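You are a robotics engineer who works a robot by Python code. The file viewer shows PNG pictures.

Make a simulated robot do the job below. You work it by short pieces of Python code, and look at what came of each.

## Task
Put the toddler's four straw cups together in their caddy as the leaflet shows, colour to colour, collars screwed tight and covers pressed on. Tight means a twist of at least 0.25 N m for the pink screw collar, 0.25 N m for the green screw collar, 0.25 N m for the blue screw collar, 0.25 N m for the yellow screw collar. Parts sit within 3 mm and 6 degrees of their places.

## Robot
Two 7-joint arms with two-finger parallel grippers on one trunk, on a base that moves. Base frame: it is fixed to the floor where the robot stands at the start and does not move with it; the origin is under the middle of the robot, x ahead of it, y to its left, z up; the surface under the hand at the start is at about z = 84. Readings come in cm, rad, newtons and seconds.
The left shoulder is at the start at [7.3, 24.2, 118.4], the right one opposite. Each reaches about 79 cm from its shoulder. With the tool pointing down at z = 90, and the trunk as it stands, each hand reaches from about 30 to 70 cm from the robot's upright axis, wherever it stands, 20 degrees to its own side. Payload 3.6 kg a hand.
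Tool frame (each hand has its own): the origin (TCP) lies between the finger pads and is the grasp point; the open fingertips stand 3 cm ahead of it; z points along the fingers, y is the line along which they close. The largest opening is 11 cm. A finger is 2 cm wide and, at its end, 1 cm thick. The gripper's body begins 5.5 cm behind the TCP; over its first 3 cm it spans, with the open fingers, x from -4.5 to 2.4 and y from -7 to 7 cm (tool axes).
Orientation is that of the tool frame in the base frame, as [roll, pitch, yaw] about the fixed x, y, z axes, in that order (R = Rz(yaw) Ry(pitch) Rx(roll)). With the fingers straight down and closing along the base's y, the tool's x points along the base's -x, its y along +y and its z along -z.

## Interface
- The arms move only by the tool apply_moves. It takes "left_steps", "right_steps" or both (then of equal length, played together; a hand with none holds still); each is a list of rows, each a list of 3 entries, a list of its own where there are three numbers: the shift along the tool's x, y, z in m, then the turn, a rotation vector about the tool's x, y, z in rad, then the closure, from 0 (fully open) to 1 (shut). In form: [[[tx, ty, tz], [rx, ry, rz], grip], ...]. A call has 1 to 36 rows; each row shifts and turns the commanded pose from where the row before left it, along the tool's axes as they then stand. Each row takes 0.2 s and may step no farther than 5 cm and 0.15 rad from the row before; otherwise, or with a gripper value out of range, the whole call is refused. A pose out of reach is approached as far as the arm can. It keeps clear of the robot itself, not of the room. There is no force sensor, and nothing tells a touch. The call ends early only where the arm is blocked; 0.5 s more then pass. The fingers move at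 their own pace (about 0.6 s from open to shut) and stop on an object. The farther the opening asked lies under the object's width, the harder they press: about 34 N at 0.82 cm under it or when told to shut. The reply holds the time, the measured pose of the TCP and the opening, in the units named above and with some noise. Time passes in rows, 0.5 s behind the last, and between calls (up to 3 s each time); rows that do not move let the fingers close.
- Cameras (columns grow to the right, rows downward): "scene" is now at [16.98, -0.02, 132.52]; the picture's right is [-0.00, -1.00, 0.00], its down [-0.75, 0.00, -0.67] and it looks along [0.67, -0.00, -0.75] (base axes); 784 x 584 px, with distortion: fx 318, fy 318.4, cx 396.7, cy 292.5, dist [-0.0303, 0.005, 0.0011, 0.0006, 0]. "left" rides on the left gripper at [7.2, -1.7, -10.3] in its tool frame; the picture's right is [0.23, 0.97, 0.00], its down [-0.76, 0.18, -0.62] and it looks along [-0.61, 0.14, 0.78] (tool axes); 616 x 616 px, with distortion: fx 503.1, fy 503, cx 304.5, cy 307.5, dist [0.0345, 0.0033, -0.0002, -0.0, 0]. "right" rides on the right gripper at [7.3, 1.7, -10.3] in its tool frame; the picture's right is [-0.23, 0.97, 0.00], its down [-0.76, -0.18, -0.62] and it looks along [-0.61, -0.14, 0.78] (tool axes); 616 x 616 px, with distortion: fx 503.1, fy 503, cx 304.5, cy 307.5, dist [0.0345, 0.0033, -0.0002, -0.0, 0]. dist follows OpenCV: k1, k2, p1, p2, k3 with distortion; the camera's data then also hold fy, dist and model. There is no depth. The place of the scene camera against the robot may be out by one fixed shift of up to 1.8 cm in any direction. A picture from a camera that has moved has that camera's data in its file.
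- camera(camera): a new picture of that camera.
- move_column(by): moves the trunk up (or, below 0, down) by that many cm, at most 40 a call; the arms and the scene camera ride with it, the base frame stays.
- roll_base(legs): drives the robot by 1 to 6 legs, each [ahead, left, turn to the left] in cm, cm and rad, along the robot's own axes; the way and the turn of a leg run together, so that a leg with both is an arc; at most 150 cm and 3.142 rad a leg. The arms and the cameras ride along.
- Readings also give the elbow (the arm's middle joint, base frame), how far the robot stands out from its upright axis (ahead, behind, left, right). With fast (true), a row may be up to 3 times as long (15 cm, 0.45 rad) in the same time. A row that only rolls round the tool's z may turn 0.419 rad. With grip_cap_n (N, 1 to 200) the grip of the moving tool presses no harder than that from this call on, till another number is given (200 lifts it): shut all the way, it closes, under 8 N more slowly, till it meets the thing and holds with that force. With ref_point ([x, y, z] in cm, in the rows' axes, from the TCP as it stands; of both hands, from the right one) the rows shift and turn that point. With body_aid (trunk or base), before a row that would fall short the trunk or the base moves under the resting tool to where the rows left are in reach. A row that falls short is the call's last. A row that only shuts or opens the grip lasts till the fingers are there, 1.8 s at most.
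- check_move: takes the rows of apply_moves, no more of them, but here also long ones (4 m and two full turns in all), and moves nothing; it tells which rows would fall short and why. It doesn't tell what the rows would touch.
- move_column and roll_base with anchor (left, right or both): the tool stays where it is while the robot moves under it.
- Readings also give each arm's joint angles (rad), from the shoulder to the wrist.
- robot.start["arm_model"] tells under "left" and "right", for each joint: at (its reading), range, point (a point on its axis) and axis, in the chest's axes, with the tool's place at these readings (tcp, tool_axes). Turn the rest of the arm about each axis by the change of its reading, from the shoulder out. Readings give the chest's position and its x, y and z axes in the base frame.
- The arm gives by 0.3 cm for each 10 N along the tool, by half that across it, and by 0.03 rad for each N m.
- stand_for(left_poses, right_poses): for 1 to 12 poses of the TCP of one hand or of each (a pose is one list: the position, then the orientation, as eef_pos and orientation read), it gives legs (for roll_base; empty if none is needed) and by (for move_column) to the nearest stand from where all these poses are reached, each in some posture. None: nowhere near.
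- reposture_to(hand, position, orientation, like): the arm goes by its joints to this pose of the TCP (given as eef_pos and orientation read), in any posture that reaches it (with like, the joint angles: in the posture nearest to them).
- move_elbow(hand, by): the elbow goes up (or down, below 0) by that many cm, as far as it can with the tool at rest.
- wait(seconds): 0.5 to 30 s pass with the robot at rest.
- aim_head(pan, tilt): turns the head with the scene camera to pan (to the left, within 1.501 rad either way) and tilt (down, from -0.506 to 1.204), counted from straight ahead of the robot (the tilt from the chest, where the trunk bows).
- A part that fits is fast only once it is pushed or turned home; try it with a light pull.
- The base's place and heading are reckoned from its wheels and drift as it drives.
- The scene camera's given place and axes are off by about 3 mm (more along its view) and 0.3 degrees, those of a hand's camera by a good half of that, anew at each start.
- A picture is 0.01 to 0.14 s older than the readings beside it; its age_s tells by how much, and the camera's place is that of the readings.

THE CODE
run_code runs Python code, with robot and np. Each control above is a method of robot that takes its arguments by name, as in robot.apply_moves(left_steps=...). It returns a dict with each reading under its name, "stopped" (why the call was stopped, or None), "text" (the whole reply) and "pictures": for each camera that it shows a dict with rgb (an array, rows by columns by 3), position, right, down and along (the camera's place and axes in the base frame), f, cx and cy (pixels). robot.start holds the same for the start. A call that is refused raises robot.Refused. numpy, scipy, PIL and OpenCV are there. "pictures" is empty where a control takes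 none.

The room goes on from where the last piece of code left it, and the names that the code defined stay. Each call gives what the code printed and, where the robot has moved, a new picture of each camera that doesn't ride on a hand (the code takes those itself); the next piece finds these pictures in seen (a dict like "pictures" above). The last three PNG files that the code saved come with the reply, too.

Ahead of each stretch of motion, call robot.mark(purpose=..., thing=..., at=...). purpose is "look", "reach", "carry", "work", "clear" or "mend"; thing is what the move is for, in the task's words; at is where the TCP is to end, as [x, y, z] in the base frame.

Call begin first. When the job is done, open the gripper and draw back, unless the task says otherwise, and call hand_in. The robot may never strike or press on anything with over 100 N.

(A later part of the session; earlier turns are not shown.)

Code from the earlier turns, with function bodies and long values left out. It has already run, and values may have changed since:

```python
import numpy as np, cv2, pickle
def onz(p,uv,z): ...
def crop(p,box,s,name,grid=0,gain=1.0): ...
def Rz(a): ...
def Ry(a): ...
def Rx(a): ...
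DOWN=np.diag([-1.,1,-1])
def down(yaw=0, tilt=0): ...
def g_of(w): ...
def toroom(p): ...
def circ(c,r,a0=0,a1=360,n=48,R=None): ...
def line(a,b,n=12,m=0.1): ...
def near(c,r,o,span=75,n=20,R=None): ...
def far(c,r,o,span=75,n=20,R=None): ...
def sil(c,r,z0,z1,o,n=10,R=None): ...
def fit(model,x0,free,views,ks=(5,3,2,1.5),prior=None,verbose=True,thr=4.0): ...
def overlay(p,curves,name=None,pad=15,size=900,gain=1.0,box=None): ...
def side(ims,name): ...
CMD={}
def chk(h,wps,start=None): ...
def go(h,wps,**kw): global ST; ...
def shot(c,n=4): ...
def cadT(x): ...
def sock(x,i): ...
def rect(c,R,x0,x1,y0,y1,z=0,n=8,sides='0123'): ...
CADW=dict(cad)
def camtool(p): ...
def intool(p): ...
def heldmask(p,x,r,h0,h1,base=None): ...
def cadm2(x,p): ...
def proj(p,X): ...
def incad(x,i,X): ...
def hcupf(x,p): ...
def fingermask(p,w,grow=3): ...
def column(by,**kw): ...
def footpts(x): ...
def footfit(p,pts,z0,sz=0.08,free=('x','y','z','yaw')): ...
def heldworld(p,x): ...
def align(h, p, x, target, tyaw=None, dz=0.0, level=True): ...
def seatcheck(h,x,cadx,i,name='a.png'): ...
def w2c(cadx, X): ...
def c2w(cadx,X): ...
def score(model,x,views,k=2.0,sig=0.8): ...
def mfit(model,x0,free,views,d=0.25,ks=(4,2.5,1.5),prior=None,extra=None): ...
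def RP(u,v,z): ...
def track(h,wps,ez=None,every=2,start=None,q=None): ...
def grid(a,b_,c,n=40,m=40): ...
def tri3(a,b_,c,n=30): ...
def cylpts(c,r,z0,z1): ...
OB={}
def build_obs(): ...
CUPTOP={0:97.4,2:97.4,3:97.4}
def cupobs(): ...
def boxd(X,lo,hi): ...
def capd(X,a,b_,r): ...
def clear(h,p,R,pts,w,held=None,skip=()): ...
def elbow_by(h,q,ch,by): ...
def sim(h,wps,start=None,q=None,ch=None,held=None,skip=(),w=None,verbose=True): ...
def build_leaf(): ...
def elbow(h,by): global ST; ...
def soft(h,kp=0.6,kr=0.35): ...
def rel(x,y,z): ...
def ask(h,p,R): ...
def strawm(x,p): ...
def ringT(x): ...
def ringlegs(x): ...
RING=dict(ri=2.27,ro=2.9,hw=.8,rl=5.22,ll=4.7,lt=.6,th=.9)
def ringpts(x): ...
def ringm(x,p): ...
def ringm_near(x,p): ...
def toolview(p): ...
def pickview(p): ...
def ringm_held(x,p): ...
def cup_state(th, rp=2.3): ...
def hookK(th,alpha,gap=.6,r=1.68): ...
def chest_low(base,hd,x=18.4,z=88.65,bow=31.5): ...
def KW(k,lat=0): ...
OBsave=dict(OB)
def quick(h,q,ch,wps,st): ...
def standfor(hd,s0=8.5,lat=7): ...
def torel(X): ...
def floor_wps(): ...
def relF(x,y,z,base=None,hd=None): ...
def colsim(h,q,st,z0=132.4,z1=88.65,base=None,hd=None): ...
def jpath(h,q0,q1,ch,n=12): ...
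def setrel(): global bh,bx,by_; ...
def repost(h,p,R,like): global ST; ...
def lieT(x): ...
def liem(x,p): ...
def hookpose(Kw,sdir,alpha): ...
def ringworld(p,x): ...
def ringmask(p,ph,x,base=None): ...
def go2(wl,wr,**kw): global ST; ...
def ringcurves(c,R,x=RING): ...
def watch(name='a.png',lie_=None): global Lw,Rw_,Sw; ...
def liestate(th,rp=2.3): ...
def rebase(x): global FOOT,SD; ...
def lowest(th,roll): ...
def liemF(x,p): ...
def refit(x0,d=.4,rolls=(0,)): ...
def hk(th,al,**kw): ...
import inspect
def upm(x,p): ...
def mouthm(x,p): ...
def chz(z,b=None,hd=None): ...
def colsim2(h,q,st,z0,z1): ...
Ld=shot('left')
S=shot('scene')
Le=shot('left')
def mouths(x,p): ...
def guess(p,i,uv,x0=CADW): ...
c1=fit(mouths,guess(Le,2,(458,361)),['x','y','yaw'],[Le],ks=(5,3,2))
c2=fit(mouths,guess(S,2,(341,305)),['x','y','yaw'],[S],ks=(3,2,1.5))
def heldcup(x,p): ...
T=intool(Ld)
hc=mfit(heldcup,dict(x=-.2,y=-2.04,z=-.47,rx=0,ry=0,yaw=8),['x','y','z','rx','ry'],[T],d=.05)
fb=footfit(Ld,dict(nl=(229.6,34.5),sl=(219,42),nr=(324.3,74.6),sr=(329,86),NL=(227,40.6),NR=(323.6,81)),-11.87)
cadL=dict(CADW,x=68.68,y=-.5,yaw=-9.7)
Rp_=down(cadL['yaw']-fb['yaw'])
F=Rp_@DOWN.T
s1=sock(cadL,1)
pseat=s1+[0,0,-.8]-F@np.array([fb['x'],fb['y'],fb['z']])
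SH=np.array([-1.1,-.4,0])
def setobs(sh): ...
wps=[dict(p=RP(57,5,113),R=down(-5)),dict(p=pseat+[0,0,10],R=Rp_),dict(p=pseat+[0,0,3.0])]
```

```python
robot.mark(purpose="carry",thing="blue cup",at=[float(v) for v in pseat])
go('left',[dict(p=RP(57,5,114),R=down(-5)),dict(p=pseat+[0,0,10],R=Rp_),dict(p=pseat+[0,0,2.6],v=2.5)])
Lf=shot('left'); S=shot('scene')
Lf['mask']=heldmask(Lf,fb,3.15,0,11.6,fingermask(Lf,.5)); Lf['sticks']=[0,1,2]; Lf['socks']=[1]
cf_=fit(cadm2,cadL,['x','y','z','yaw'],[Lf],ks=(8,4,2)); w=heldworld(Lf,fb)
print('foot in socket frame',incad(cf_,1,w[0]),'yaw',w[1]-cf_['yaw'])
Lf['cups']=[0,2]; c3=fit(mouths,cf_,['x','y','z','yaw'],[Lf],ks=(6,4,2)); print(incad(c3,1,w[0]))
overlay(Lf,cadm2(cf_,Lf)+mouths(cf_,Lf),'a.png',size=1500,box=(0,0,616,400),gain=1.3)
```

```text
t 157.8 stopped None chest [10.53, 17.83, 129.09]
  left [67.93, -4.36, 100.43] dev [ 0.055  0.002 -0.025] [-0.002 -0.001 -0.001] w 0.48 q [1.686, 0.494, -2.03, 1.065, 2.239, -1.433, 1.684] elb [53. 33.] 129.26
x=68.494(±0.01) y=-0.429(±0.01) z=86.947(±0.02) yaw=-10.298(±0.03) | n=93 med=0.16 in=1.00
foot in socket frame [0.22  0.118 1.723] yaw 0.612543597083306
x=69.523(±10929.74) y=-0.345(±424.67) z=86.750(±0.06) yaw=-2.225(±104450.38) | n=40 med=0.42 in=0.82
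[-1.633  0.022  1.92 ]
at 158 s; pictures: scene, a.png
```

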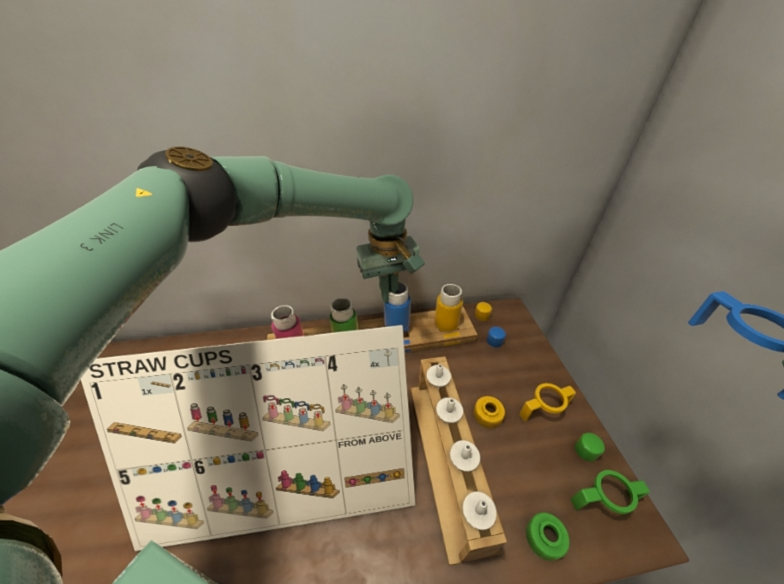

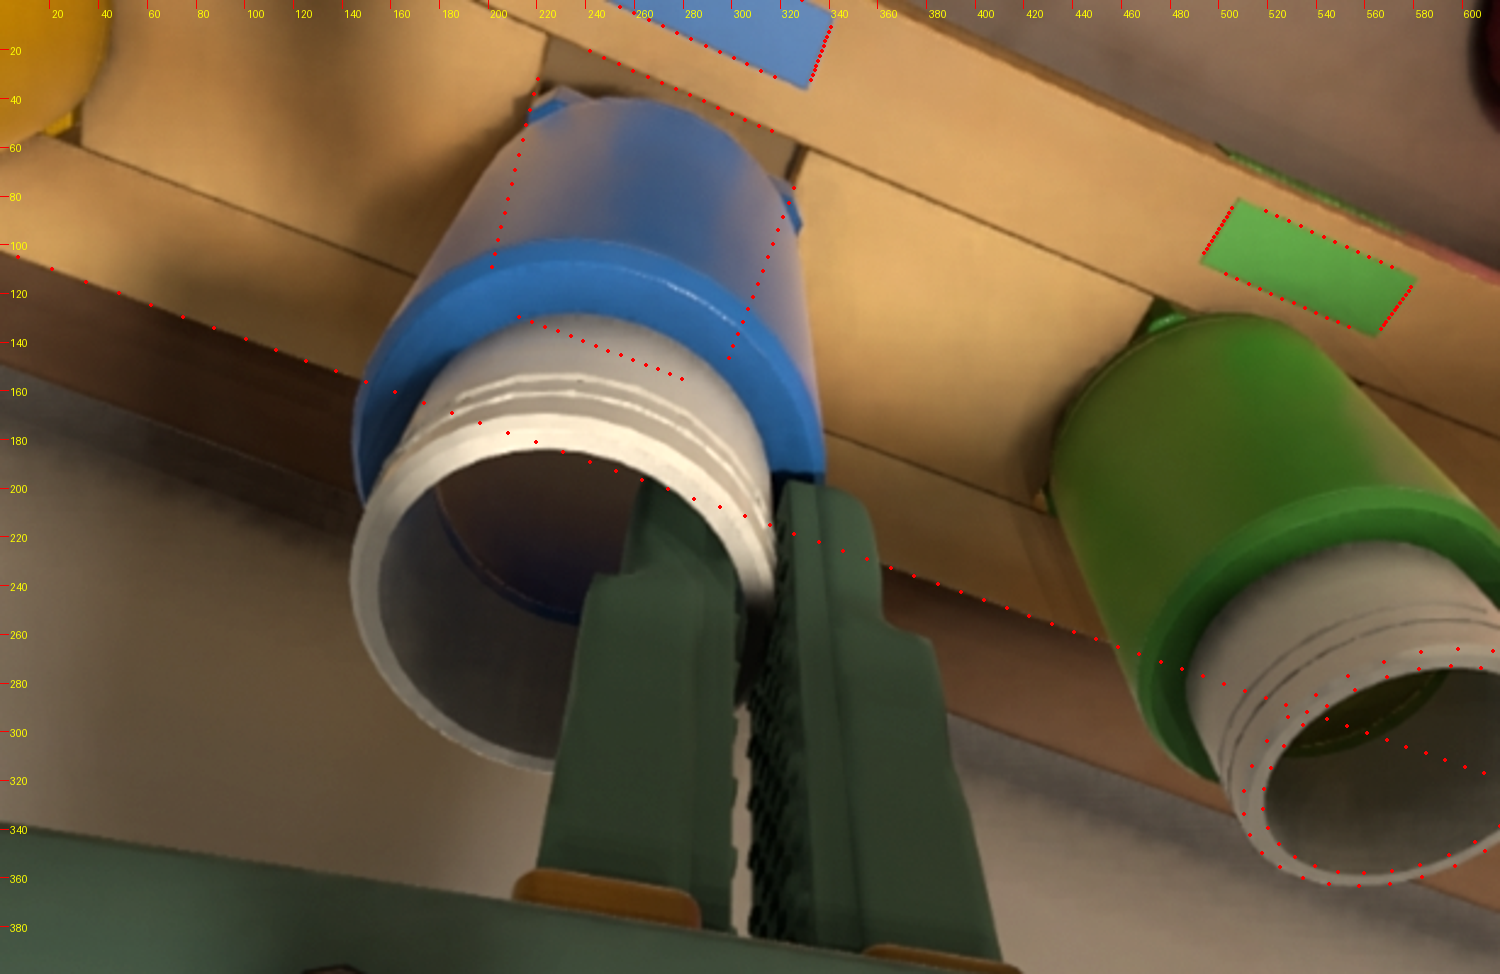

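```python
a_=align('left',Lf,fb,sock(cf_,1),cf_['yaw'],dz=.3)
go('left',[dict(a_,n=2)])
Lg=shot('left'); Lg['mask']=heldmask(Lg,fb,3.15,0,11.6,fingermask(Lg,.5)); Lg['sticks']=[0,1,2]; Lg['socks']=[1]
cg=fit(cadm2,cf_,['x','y','z','yaw'],[Lg],ks=(8,4,2)); w=heldworld(Lg,fb)
print('foot in socket frame',incad(cg,1,w[0]),'yaw',w[1]-cg['yaw'])
crop(Lg,(180,0,380,140),7,'a.png',10,1.2)
```

```text
error [-0.237 -0.077 -1.723] dyaw -0.61
t 158.7 stopped None chest [10.53, 17.82, 129.09]
  left [67.79, -4.32, 98.98] dev [ 0.13   0.122 -0.052] [ 0.001 -0.     0.002] w 0.48 q [1.656, 0.485, -2.026, 1.051, 2.22, -1.408, 1.667] elb [52. 33.] 128.22
x=68.550(±0.01) y=-0.581(±0.01) z=86.820(±0.02) yaw=-10.396(±0.02) | n=95 med=0.13 in=0.98
foot in socket frame [0.055 0.026 0.381] yaw 0.0846598269173171
at 159 s; pictures: scene, a.png
```

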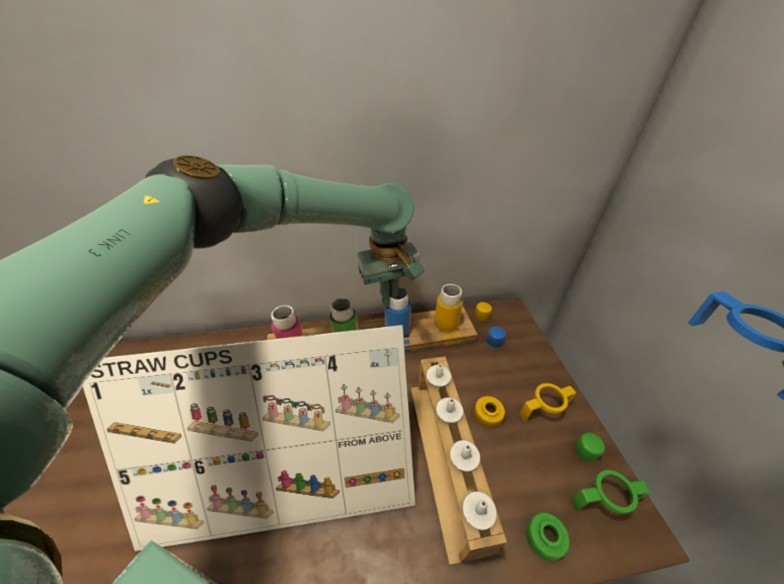

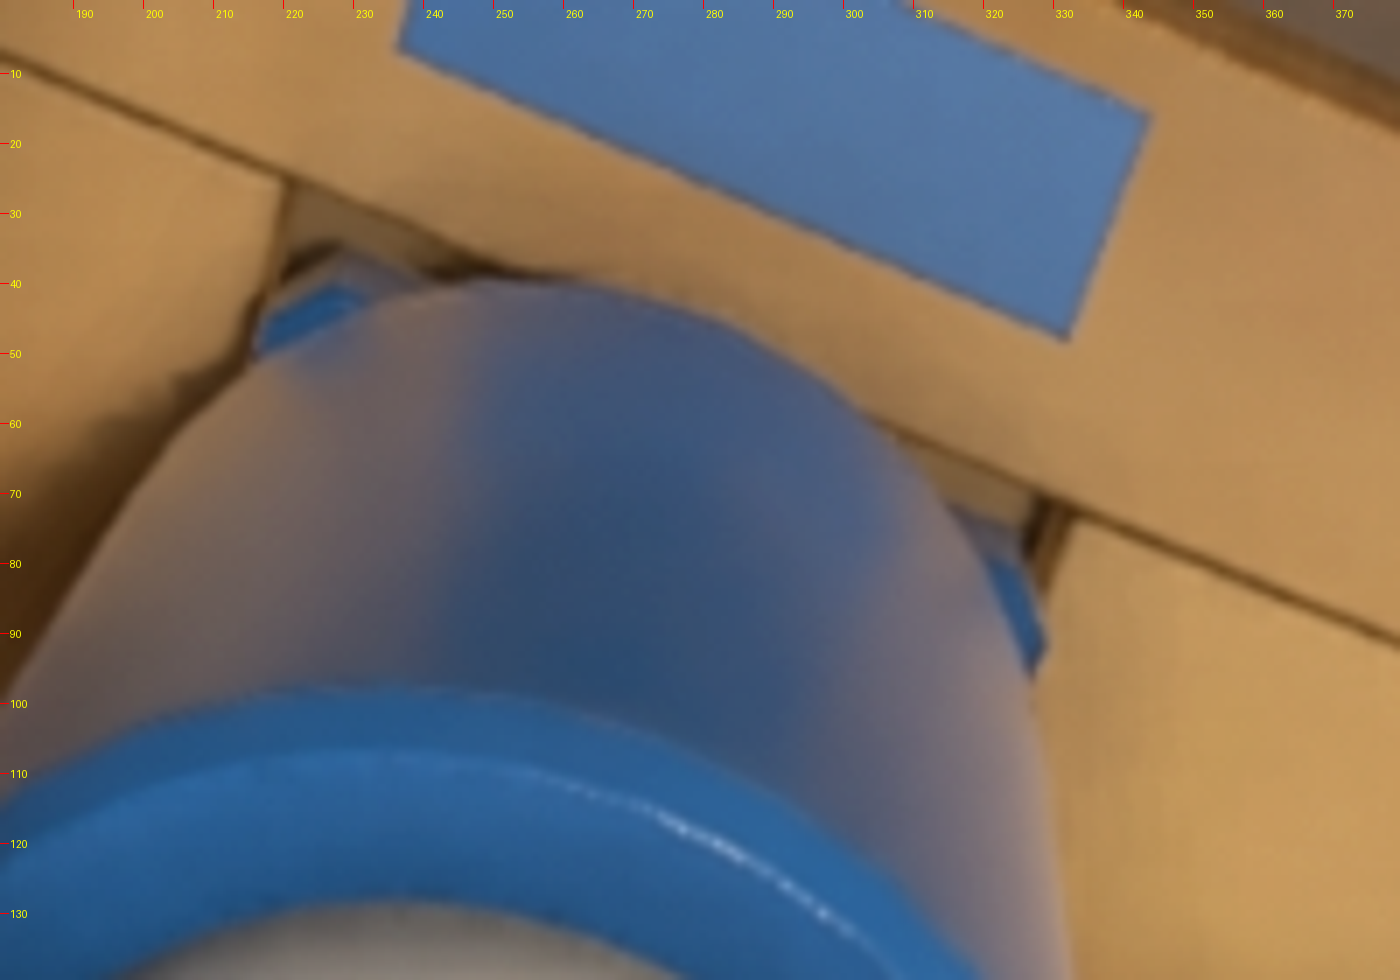

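```python
a_=align('left',Lg,fb,sock(cg,1),None,dz=-1.1)
go('left',[dict(a_,n=3)])
Lh=shot('left'); Lh['mask']=heldmask(Lh,fb,3.15,0,11.6,fingermask(Lh,.5)); Lh['sticks']=[0,1,2]; Lh['socks']=[]
chh=fit(cadm2,cg,['x','y','z','yaw'],[Lh],ks=(8,4,2))
T=intool(Lh); T['mask']=fingermask(Lh,.5); hc2=fit(heldcup,hc,['x','y','z','rx','ry'],[T],ks=(5,3,2))
w=heldworld(Lh,dict(fb,z=fb['z']+hc2['z']-hc['z']))
print('foot in socket frame',incad(chh,1,w[0]),'yaw',w[1]-chh['yaw'])
crop(Lh,(180,0,380,140),7,'a.png',10,1.2)
```

```text
error [-0.059 -0.015 -0.381] dyaw 0
t 159.5 stopped None chest [10.45, 17.94, 129.0]
  left [67.63, -4.48, 97.99] dev [ 0.029 -0.023  0.44 ] [-0.001  0.002  0.002] w 0.46 q [1.627, 0.475, -2.019, 1.021, 2.21, -1.395, 1.648] elb [52. 32.] 127.31
x=68.460(±0.01) y=-0.500(±0.01) z=86.947(±0.01) yaw=-10.357(±0.03) | n=89 med=0.17 in=0.99
x=-0.234(±0.01) y=-2.024(±0.01) z=-0.441(±0.03) rx=-0.167(±0.07) ry=0.058(±0.13) | n=59 med=0.10 in=0.98
foot in socket frame [ 0.017  0.058 -0.775] yaw 0.16735013735629245
at 160 s; pictures: scene, a.png
```

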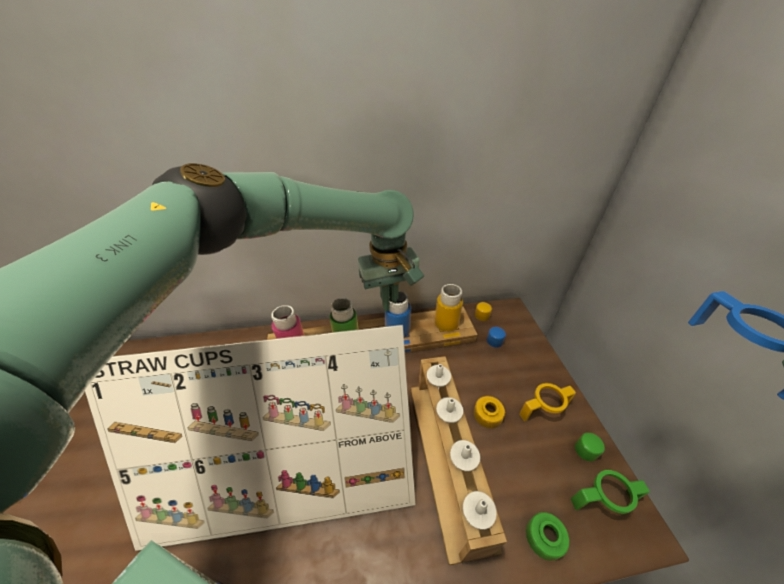

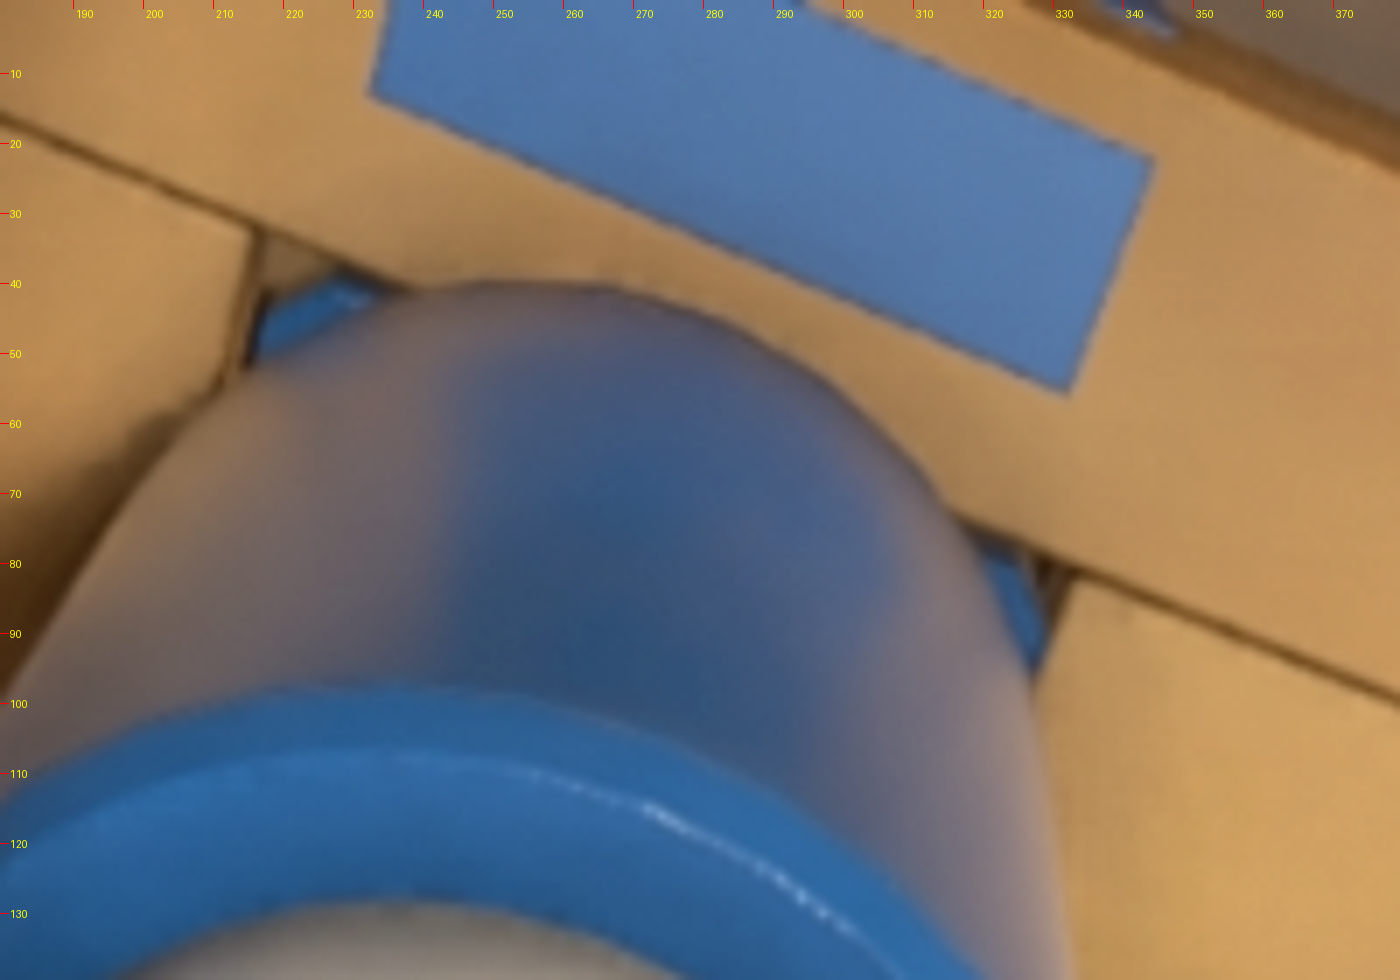

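```python
PLACED=[0,1,2,3]; cadL=dict(chh,z=86.85); CUPTOP[1]=97.5
SH=np.array([cadL['x']-CADW['x'],cadL['y']-CADW['y'],0]); print(SH)
OB.clear(); OB.update(OBsave); cupobs(); OBsave=dict(OB); setobs(SH)
pr=np.array([72.66,33.96,89.1])+SH; Rr0=down(133.8-180); s3=sock(cadL,3); Rr1=down(cadL['yaw']-90)
wps=[dict(g=g_of(2.2),g0=g_of(2.2),n=2),dict(d=[0,0,7]),dict(p=RP(65,30,108),R=down(-25),g=g_of(7.6)),dict(p=pr+[0,0,9],R=Rr0),dict(p=pr+[0,0,2.15]),dict(g=g_of(5.8)),dict(d=[0,0,15],held=(5.3,2.1,7.2)),dict(p=s3+[0,0,19.5],R=Rr1),dict(p=s3+[0,0,-.8+8.67+.82+2.15],held=None,skip=('cup3',))]
sim('left',wps,skip=('cup1',)); chk('left',wps)
```

```text
[-1.36  -0.387  0.   ]
[67.   9.8] 97.6 err 0.0 lim 0.55 q6min 1.39 q [ 1.62  0.46 -2.02  1.01  2.21 -1.39  1.65] elb [52. 32.] 127 cup2:fing=4.3
[67.   9.8] 104.6 err 0.0 lim 0.55 q6min 1.42 q [ 1.76  0.51 -2.01  1.1   2.29 -1.52  1.72] elb [52. 34.] 131 cup2:fing=4.4
[65. 30.] 108.0 err 0.0 lim 0.53 q6min 1.52 q [ 1.95  1.16 -2.03  1.68  2.17 -1.65  1.35] elb [49. 54.] 132 cup2:fing=4.9
[62.7 47.8] 98.1 err 0.0 lim 0.47 q6min 1.42 q [ 1.79  1.58 -2.09  1.71  1.92 -1.42  0.54] elb [41. 63.] 128 cup3:fing=2.9 leaf:cam=5.0
[62.7 47.8] 91.2 err 0.0 lim 0.36 q6min 1.10 q [ 1.65  1.46 -2.21  1.6   1.85 -1.1   0.43] elb [43. 61.] 127 leaf:fore=4.9 cup3:body=5.6
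[62.7 47.8] 91.2 err 0.0 lim 0.36 q6min 1.10 q [ 1.65  1.46 -2.21  1.6   1.85 -1.1   0.43] elb [43. 61.] 127 leaf:fore=4.9 cup3:body=5.6
[62.7 47.8] 106.2 err 0.0 lim 0.38 q6min 1.17 q [ 1.92  1.65 -1.94  1.78  2.09 -1.79  0.68] elb [39. 65.] 128 leaf:cam=4.9 cup3:body=5.7
[66.5 31.9] 106.4 err 0.0 lim 0.60 q6min 1.66 q [ 1.83  1.19 -1.93  1.62  2.13 -1.66 -0.04] elb [49. 54.] 131 cup3:held=1.7 cup2:held=3.8 backwall:=5.9
[66.5 31.9] 97.7 err 0.0 lim 0.61 q6min 1.39 q [ 1.63  1.13 -1.96  1.54  1.98 -1.39 -0.15] elb [50. 53.] 128 backwall:=5.9
34 rows: every row is in reach
at 160 s; pictures: scene
```

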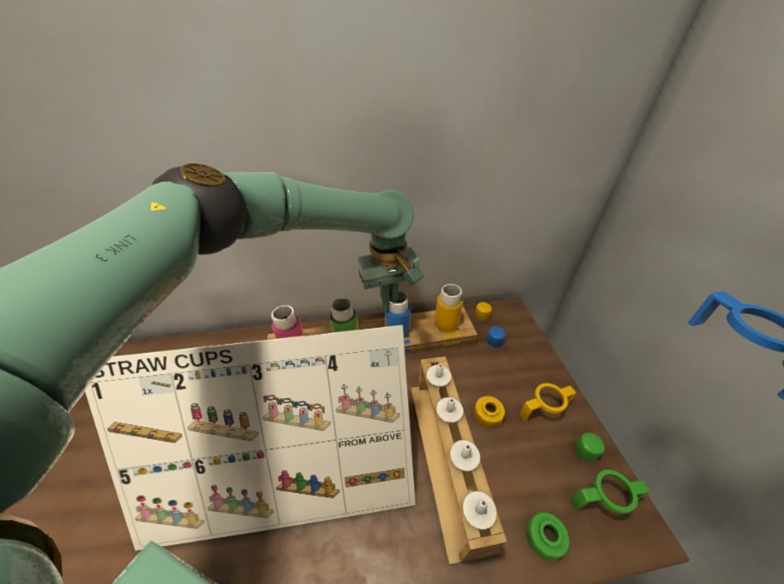

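```python
robot.mark(purpose="clear",thing="blue cup",at=[float(v) for v in CMD['left'][0]+[0,0,7]])
go('left',[dict(g=g_of(2.0),g0=g_of(2.0),d=[0,0,.35],n=2),dict(d=[0,0,6.5],n=3)])
robot.mark(purpose="reach",thing="pink handle ring",at=[float(v) for v in pr+[0,0,2.15]])
go('left',[dict(p=RP(64.5,36,107),R=down(-30),g=g_of(7.6)),dict(p=pr+[0,0,12],R=Rr0),dict(p=pr+[0,0,6.5])])
Li=shot('left'); Li['mask']=fingermask(Li,7.6)
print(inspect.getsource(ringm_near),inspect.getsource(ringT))
rp0=dict(RING,x=pr[0],y=pr[1],z=89.1,yaw=133.8-180)
overlay(Li,ringm(rp0,Li),'a.png',size=1200,box=(0,0,616,450),gain=1.3)
```

```text
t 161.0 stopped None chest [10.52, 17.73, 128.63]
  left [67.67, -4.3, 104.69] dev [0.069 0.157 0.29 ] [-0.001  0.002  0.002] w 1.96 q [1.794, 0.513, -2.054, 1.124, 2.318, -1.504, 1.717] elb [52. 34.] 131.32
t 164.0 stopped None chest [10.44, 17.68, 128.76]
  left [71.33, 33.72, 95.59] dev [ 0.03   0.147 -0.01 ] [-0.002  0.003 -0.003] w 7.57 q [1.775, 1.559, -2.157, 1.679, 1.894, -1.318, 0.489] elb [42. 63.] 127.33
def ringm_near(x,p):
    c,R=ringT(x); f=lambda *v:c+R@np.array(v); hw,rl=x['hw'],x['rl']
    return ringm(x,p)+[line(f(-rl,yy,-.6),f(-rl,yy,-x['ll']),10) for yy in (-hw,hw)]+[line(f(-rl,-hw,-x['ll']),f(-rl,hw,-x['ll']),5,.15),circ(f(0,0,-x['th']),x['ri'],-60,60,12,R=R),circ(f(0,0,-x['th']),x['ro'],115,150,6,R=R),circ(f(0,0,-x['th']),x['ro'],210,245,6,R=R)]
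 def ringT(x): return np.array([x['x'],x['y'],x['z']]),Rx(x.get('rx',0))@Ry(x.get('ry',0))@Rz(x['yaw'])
at 164 s; pictures: scene, a.png
```

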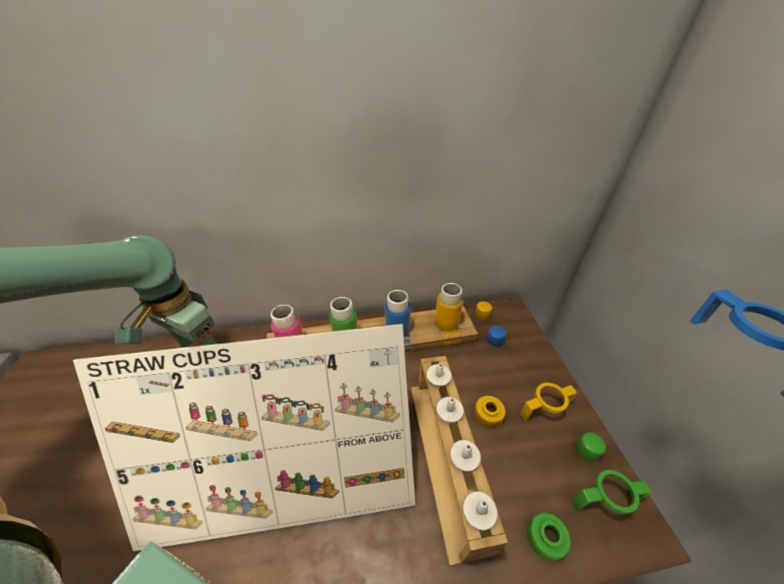

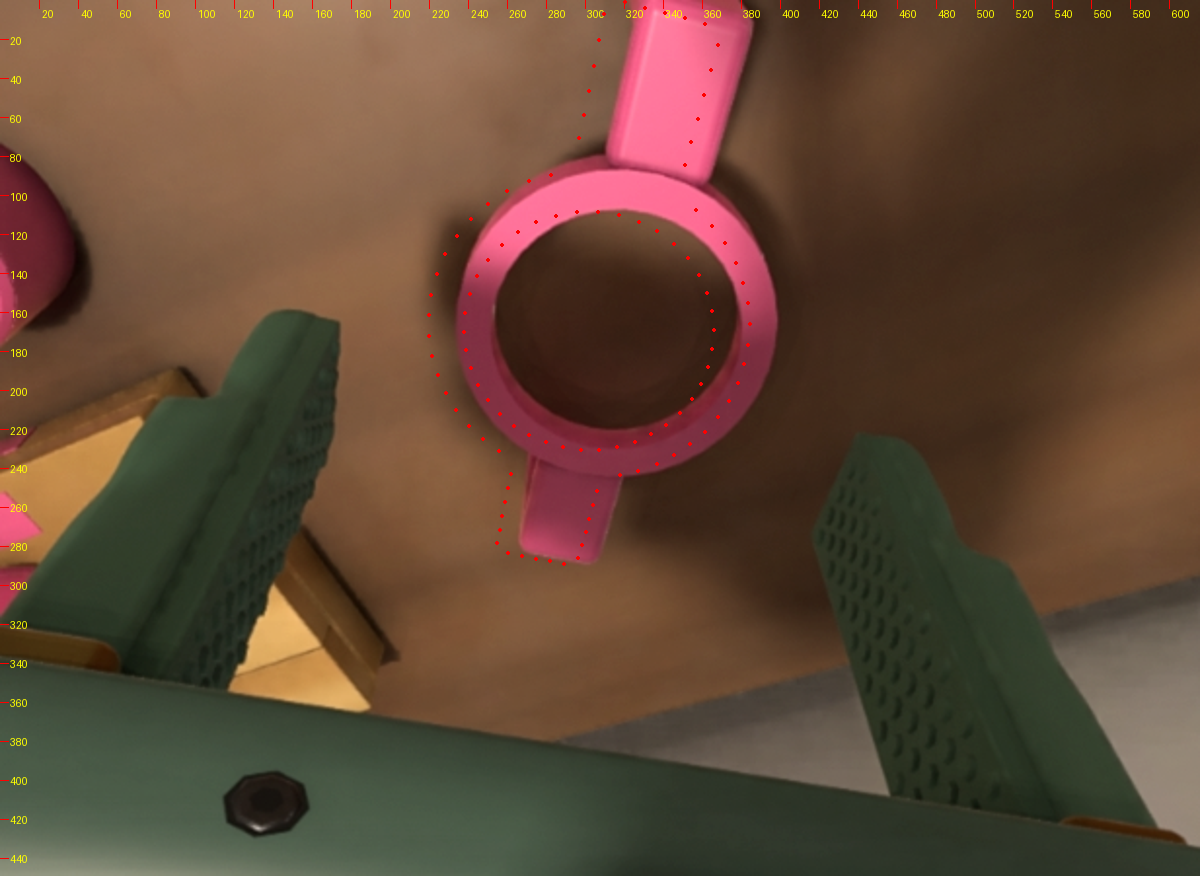

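```python
def ringm2(x,p):
    c,R=ringT(x); f=lambda *v:c+R@np.array(v); hw,rl,zt=x['hw'],x['rl'],-x['dz']
    out=[circ(c,x['ri'],R=R,n=48),circ(c,x['ro'],-105,105,30,R=R),circ(c,x['ro'],165,195,8,R=R),circ(f(0,0,-x['th']),x['ri'],-55,55,14,R=R),
         circ(f(0,0,-x['th']),x['ro'],128,155,6,R=R),circ(f(0,0,-x['th']),x['ro'],205,228,6,R=R)]
    for s in (-1,1): out+=[line(f(s*3.2,y,zt-.15),f(s*4.9,y,zt-.15),6) for y in (-hw,hw)]
    out+=[line(f(rl-.03,-hw,zt-.03),f(rl-.03,hw,zt-.03),5,.2)]
    return out
X=onz(Li,(316,168),89.1); rp1=mfit(ringm2,dict(rp0,x=X[0],y=X[1]),['x','y','z','yaw'],[Li],d=.1)
fit(ringm2,rp1,['x','y','ri','ro','th','yaw','hw','rl'],[Li],ks=(2,1.5))
t,Rt=camtool(Li); print(t,Rt.T@(np.array([rp1['x'],rp1['y'],rp1['z']])-t))
overlay(Li,ringm2(rp1,Li),'a.png',size=1000,box=(200,0,430,300),gain=1.3)
```

```text
x=71.555(±0.01) y=33.999(±0.00) z=89.104(±0.02) yaw=-46.185(±0.07) | n=140 med=0.24 in=0.95
x=71.555(±0.00) y=34.000(±0.00) ri=2.264(±0.00) ro=2.891(±0.00) th=0.791(±0.02) yaw=-46.213(±0.07) hw=0.896(±0.00) rl=5.277(±0.01) | n=141 med=0.14 in=0.99
[71.508 33.681 95.673] [0.198 0.281 6.568]
at 164 s; pictures: a.png
```

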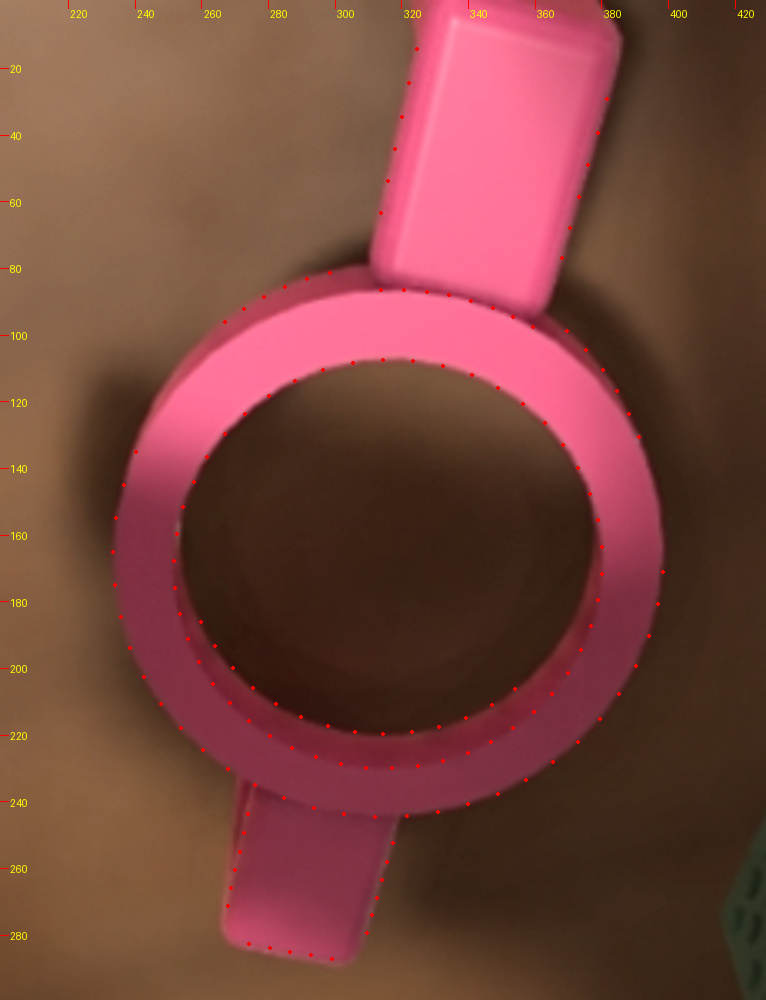

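```python
def tcp_to(p,target,R=None):
    t,Rt=camtool(p); P0,R0=p['cmd']; return dict(p=P0+(np.array(target)-t),R=R0 if R is None else R@Rt.T@R0)
c=np.array([rp1['x'],rp1['y'],rp1['z']]); a_=tcp_to(Li,c+[0,0,2.1],down(rp1['yaw']))
go('left',[dict(a_,n=3,g=g_of(6.8))])
go('left',[dict(g=1,g0=1,n=1)],grip_cap_n=14)
robot.mark(purpose="carry",thing="pink handle ring",at=[float(v) for v in s3+[0,0,10.8]])
go('left',[dict(d=[0,0,2.0],n=2)])
Lj=shot('left'); T=intool(Lj); T['mask']=fingermask(Lj,5.7)
hp=mfit(ringm2,dict(RING,rl=5.27,x=0,y=0,z=-2.1,yaw=0,rx=0,ry=0),['x','y','z','yaw','rx','ry'],[T],d=.1)
overlay(T,ringm2(hp,T),'a.png',size=1100,box=(100,0,500,400),gain=1.3)
```

```text
t 165.1 stopped None chest [10.45, 17.66, 128.75]
  left [71.32, 34.02, 91.1] dev [-0.028  0.128 -0.031] [-0.002  0.003 -0.002] w 6.8 q [1.662, 1.48, -2.21, 1.604, 1.85, -1.115, 0.429] elb [43. 61.] 127.05
t 166.6 stopped None chest [10.42, 17.66, 128.76]
  left [71.44, 33.82, 91.2] dev [ 0.092 -0.072  0.069] [-0.001 -0.005 -0.002] w 5.72 q [1.662, 1.482, -2.206, 1.607, 1.841, -1.114, 0.435] elb [43. 62.] 127.11
t 167.5 stopped None chest [10.46, 17.65, 128.75]
  left [71.27, 33.96, 93.04] dev [-0.078  0.068 -0.091] [-0.001 -0.005 -0.002] w 5.72 q [1.696, 1.524, -2.169, 1.646, 1.852, -1.201, 0.464] elb [42. 62.] 127.18
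x=-0.026(±0.01) y=-0.136(±0.01) z=-2.201(±0.02) yaw=-0.357(±0.09) rx=0.737(±0.32) ry=0.510(±0.17) | n=118 med=0.28 in=0.92
at 167 s; pictures: scene, a.png
```

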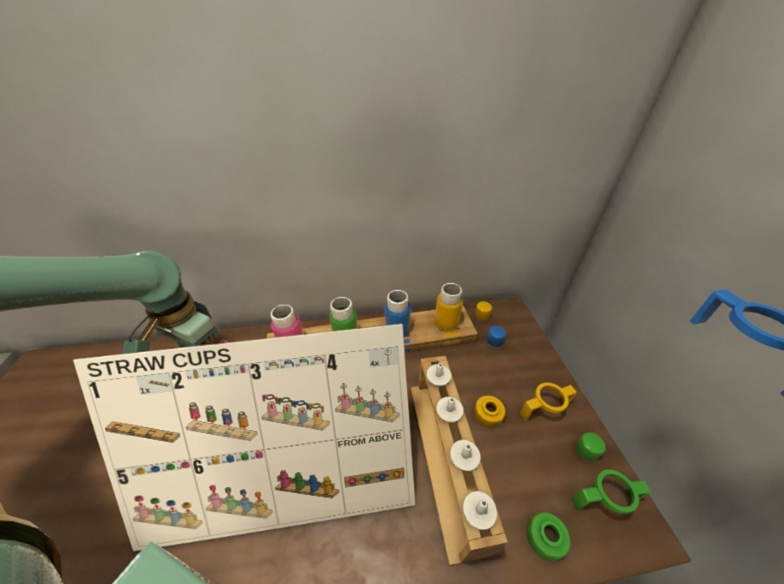

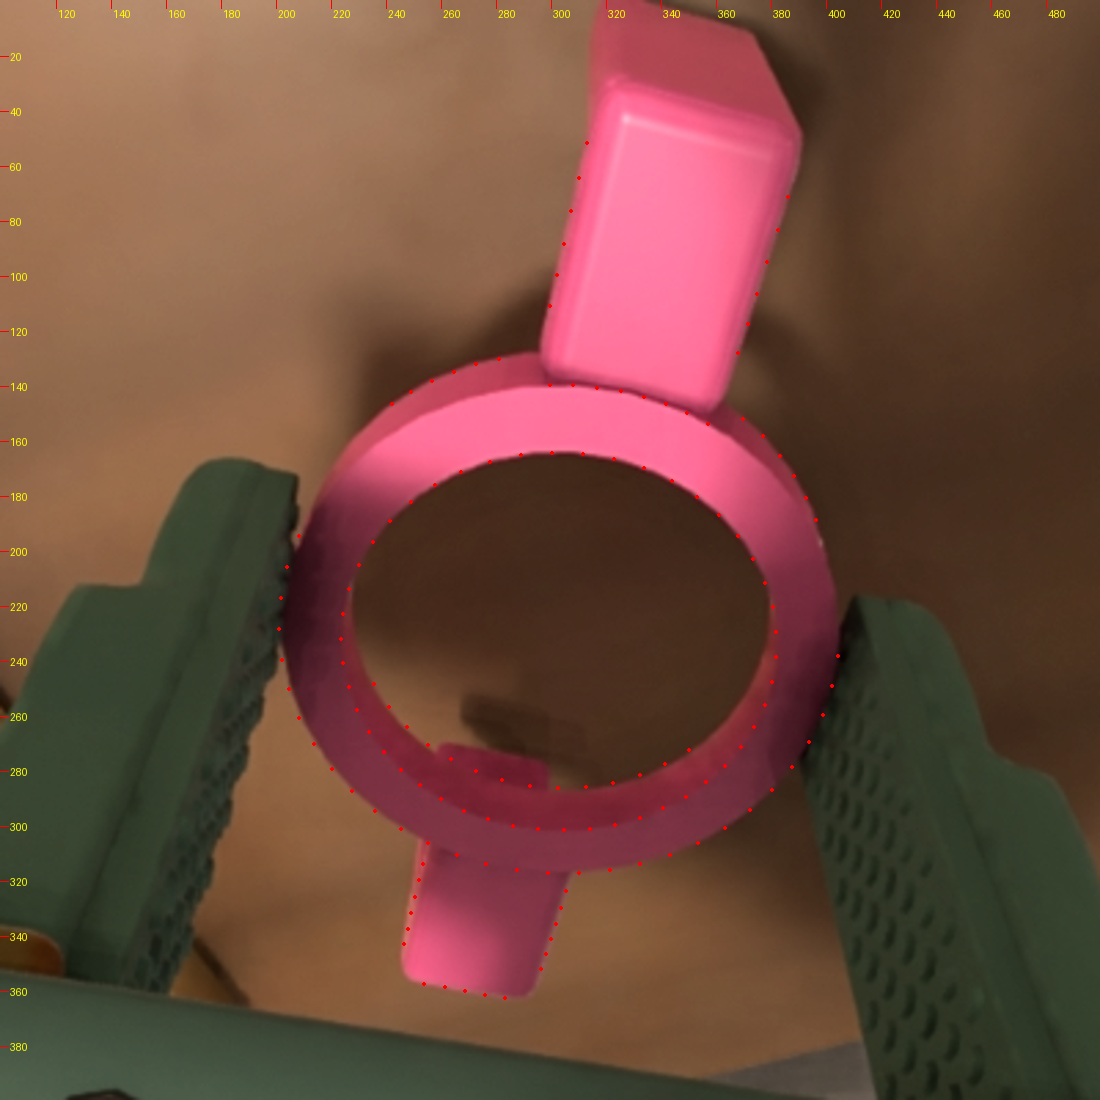

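```python
def heldpose(p,x):
    t,R=camtool(p); F=R@DOWN.T; c,Rr=ringT(x); return t+F@c,F@Rr
def neckm(x,p):
    c=np.array([x['x'],x['y'],x['z']]); return [circ(c,2.15,n=60),circ(c,1.88,n=60)]
def ringmask2(p,x,base):
    c,R=heldpose(p,x); m=base.copy(); H_,W_=m.shape; im=np.zeros((H_,W_),np.uint8)
    def hull(P): cv2.fillConvexPoly(im,cv2.convexHull(np.round(proj(p,c+np.array(P)@R.T)).astype(np.int32)),1)
    for a in np.radians(np.arange(0,360,10)):
        hull([[r*np.cos(b),r*np.sin(b),z] for r in (2.26,2.9) for b in (a,a+np.radians(10)) for z in (0,-.8)])
    for s in (-1,1):
        hull([[s*r,y,z] for r in (2.8,5.28) for y in (-.9,.9) for z in (-.1,-.8)]); hull([[s*r,y,z] for r in (4.6,5.28) for y in (-.9,.9) for z in (-.1,-4.95)])
    return m|(cv2.dilate(im,np.ones((7,7),np.uint8))>0)
Rr1=down(cadL['yaw']-90-hp['yaw']); top3=s3+[0,0,10.63]; ph=top3+[0,0,.6+.8]-Rr1@DOWN.T@np.array([hp['x'],hp['y'],hp['z']])
go('left',[dict(p=pr+[0,0,15.5],R=down(-55)),dict(p=(pr+ph)/2*[1,1,0]+[0,0,107.5],R=down(-80)),dict(p=ph+[0,0,6],R=Rr1),dict(p=ph,n=3)])
Lk=shot('left'); T=intool(Lk); T['mask']=fingermask(Lk,5.7)
hp2=fit(ringm2,hp,['x','y','z','yaw','rx','ry'],[T],ks=(2,1.5))
Lk['mask']=ringmask2(Lk,hp2,fingermask(Lk,5.7)); nk=dict(x=top3[0],y=top3[1],z=top3[2])
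overlay(Lk,neckm(nk,Lk),'a.png',size=1200,box=(100,0,500,400),gain=1.3)
```

```text
t 170.6 stopped None chest [10.49, 17.75, 129.11]
  left [71.77, 17.13, 100.99] dev [-0.056 -0.028 -0.091] [-0.006 -0.003  0.002] w 5.72 q [1.63, 1.178, -1.84, 1.585, 2.011, -1.532, -0.087] elb [49. 54.] 128.01
x=-0.039(±0.01) y=-0.133(±0.00) z=-2.180(±0.02) yaw=-0.282(±0.10) rx=0.821(±0.31) ry=0.567(±0.19) | n=122 med=0.31 in=0.93
at 171 s; pictures: scene, a.png
```

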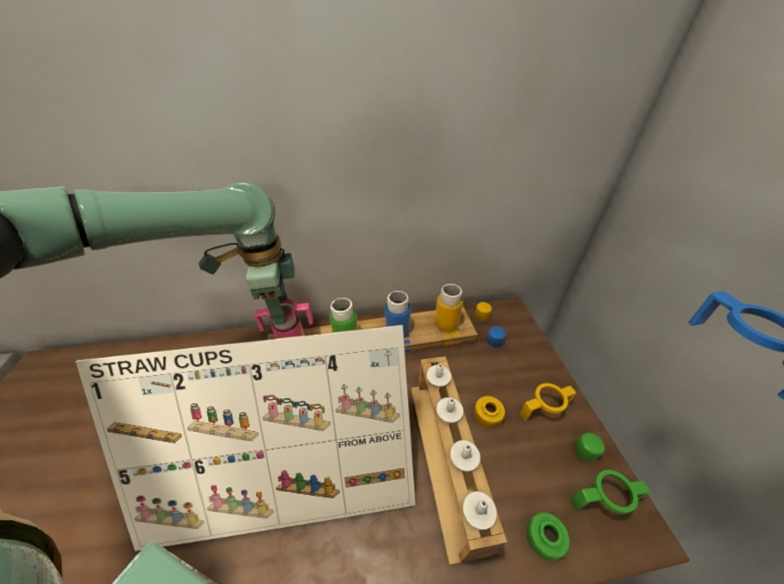

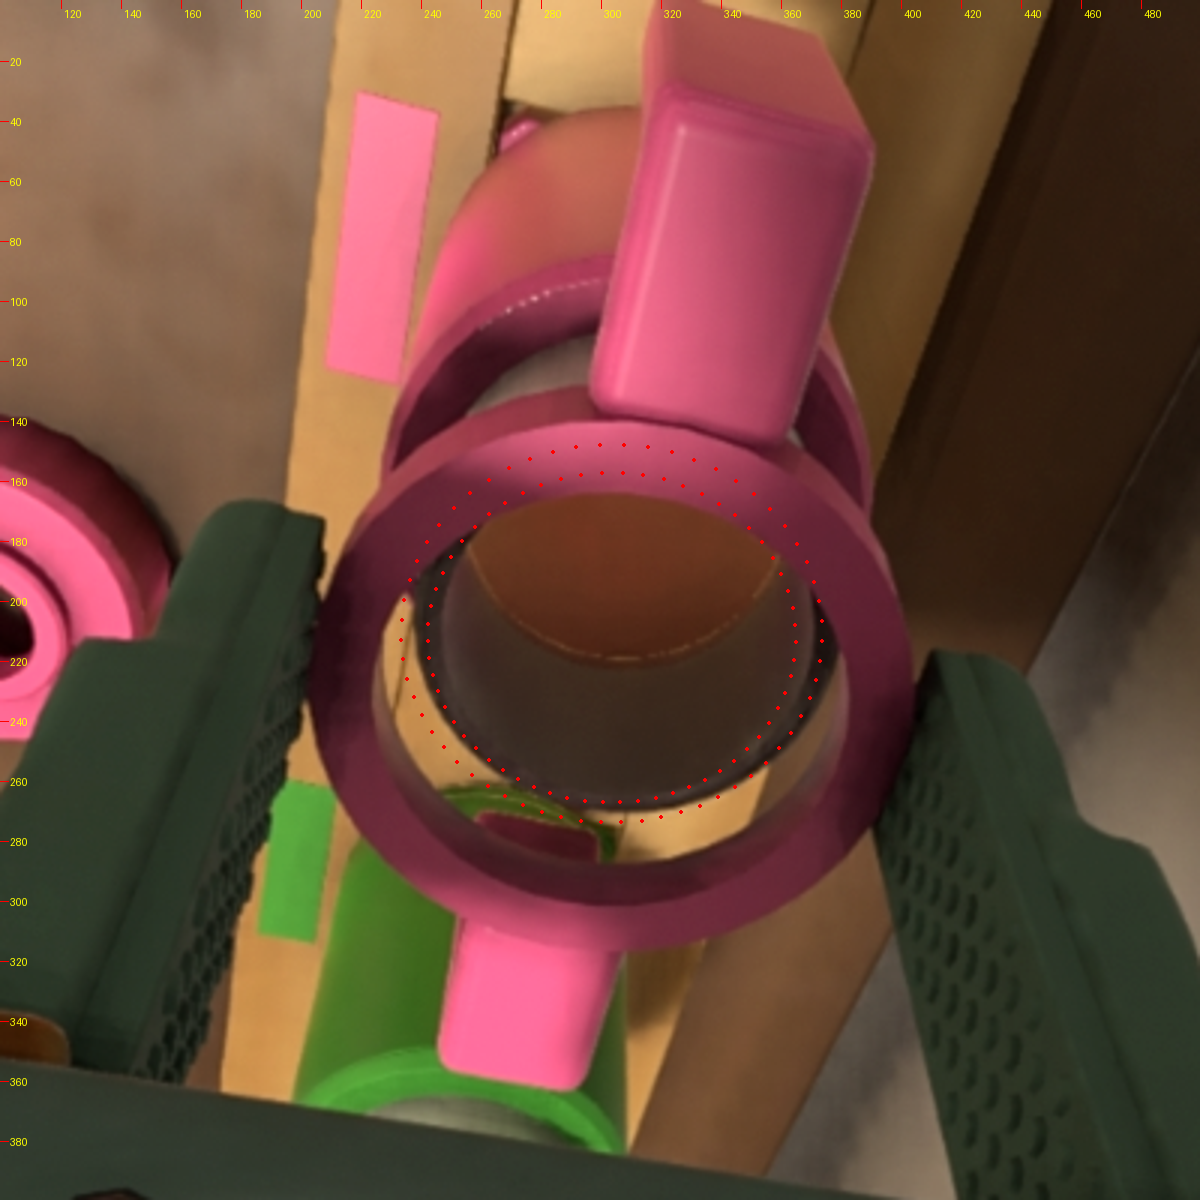

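```python
CX=dict(rt=2.15,ri=1.88,hs=8.4,rb=2.88,hi=8.5,rn=2.2,hn=8.67)
def cupx(x,p):
    m=np.array([x['x'],x['y'],x['z']]); o=p['position']; Z=lambda h:m+[0,0,h-11.43]; parts=p.get('cparts','tisbk'); out=[]
    if 't' in parts: out+=[far(m,x['rt'],o,100)]
    if 'i' in parts: out+=[circ(m,x['ri'],n=50)]
    if 's' in parts: out+=[near(Z(x['hs']),x['rb'],o,100)]
    if 'b' in parts: out+=sil(Z(0),x['rb'],1.3,8.0,o,14)
    if 'k' in parts: out+=[far(Z(x['hi']),x['ri'],o,55)]
    if 'n' in parts: out+=[near(Z(x['hn']),x['rn'],o,70)]
    return out
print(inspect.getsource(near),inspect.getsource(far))
T=intool(Ld); T['mask']=fingermask(Ld,.5); T['cparts']='tisbkn'
cx=fit(cupx,dict(CX,x=hc['x'],y=hc['y'],z=hc['z']),['rt','hs','hi','hn'],[T],ks=(4,2,1.5)); CX={k:cx[k] for k in CX}
Lk['sticks']=[2,3]; Lk['socks']=[]
def stickm(x,p):
    c,R=cadT(x); return sum([rect(sock(x,i),R,x['s0'],x['s1'],-x['sw'],x['sw'],n=12) for i in p['sticks']],[])
ck=mfit(stickm,cadL,['x','y','z','yaw'],[Lk],d=.2); print(sock(ck,3)+[0,0,10.63])
X=onz(Lk,(308,208),ck['z']+10.63); n0=dict(CX,x=X[0],y=X[1],z=X[2])
n1=mfit(cupx,n0,['x','y'],[Lk],d=.1); n2=fit(cupx,n1,['x','y','z'],[Lk],ks=(2,1.5))
c,Rr=heldpose(Lk,hp2); print('ring bottom centre',c-.8*Rr[:,2],'tilt',np.degrees(Rr[:2,2]),'yaw',np.degrees(np.arctan2(Rr[1,0],Rr[0,0]))+90-ck['yaw'])
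side([overlay(T,cupx(cx,T),size=900,box=(130,20,350,330),gain=1.5),overlay(Lk,cupx(n2,Lk),size=900,box=(200,20,420,330),gain=1.5)],'a.png')
```

```text
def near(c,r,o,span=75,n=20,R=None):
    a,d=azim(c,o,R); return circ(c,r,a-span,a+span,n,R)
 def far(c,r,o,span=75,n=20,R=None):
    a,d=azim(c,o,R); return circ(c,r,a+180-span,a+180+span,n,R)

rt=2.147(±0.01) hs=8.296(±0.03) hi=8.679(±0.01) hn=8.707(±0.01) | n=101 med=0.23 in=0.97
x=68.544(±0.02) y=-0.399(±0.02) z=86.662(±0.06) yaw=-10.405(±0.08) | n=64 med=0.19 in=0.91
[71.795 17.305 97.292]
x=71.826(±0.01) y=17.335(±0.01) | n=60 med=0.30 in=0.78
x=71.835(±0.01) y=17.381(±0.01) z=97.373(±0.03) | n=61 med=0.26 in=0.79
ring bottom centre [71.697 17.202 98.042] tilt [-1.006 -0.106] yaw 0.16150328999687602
at 171 s; pictures: a.png
```

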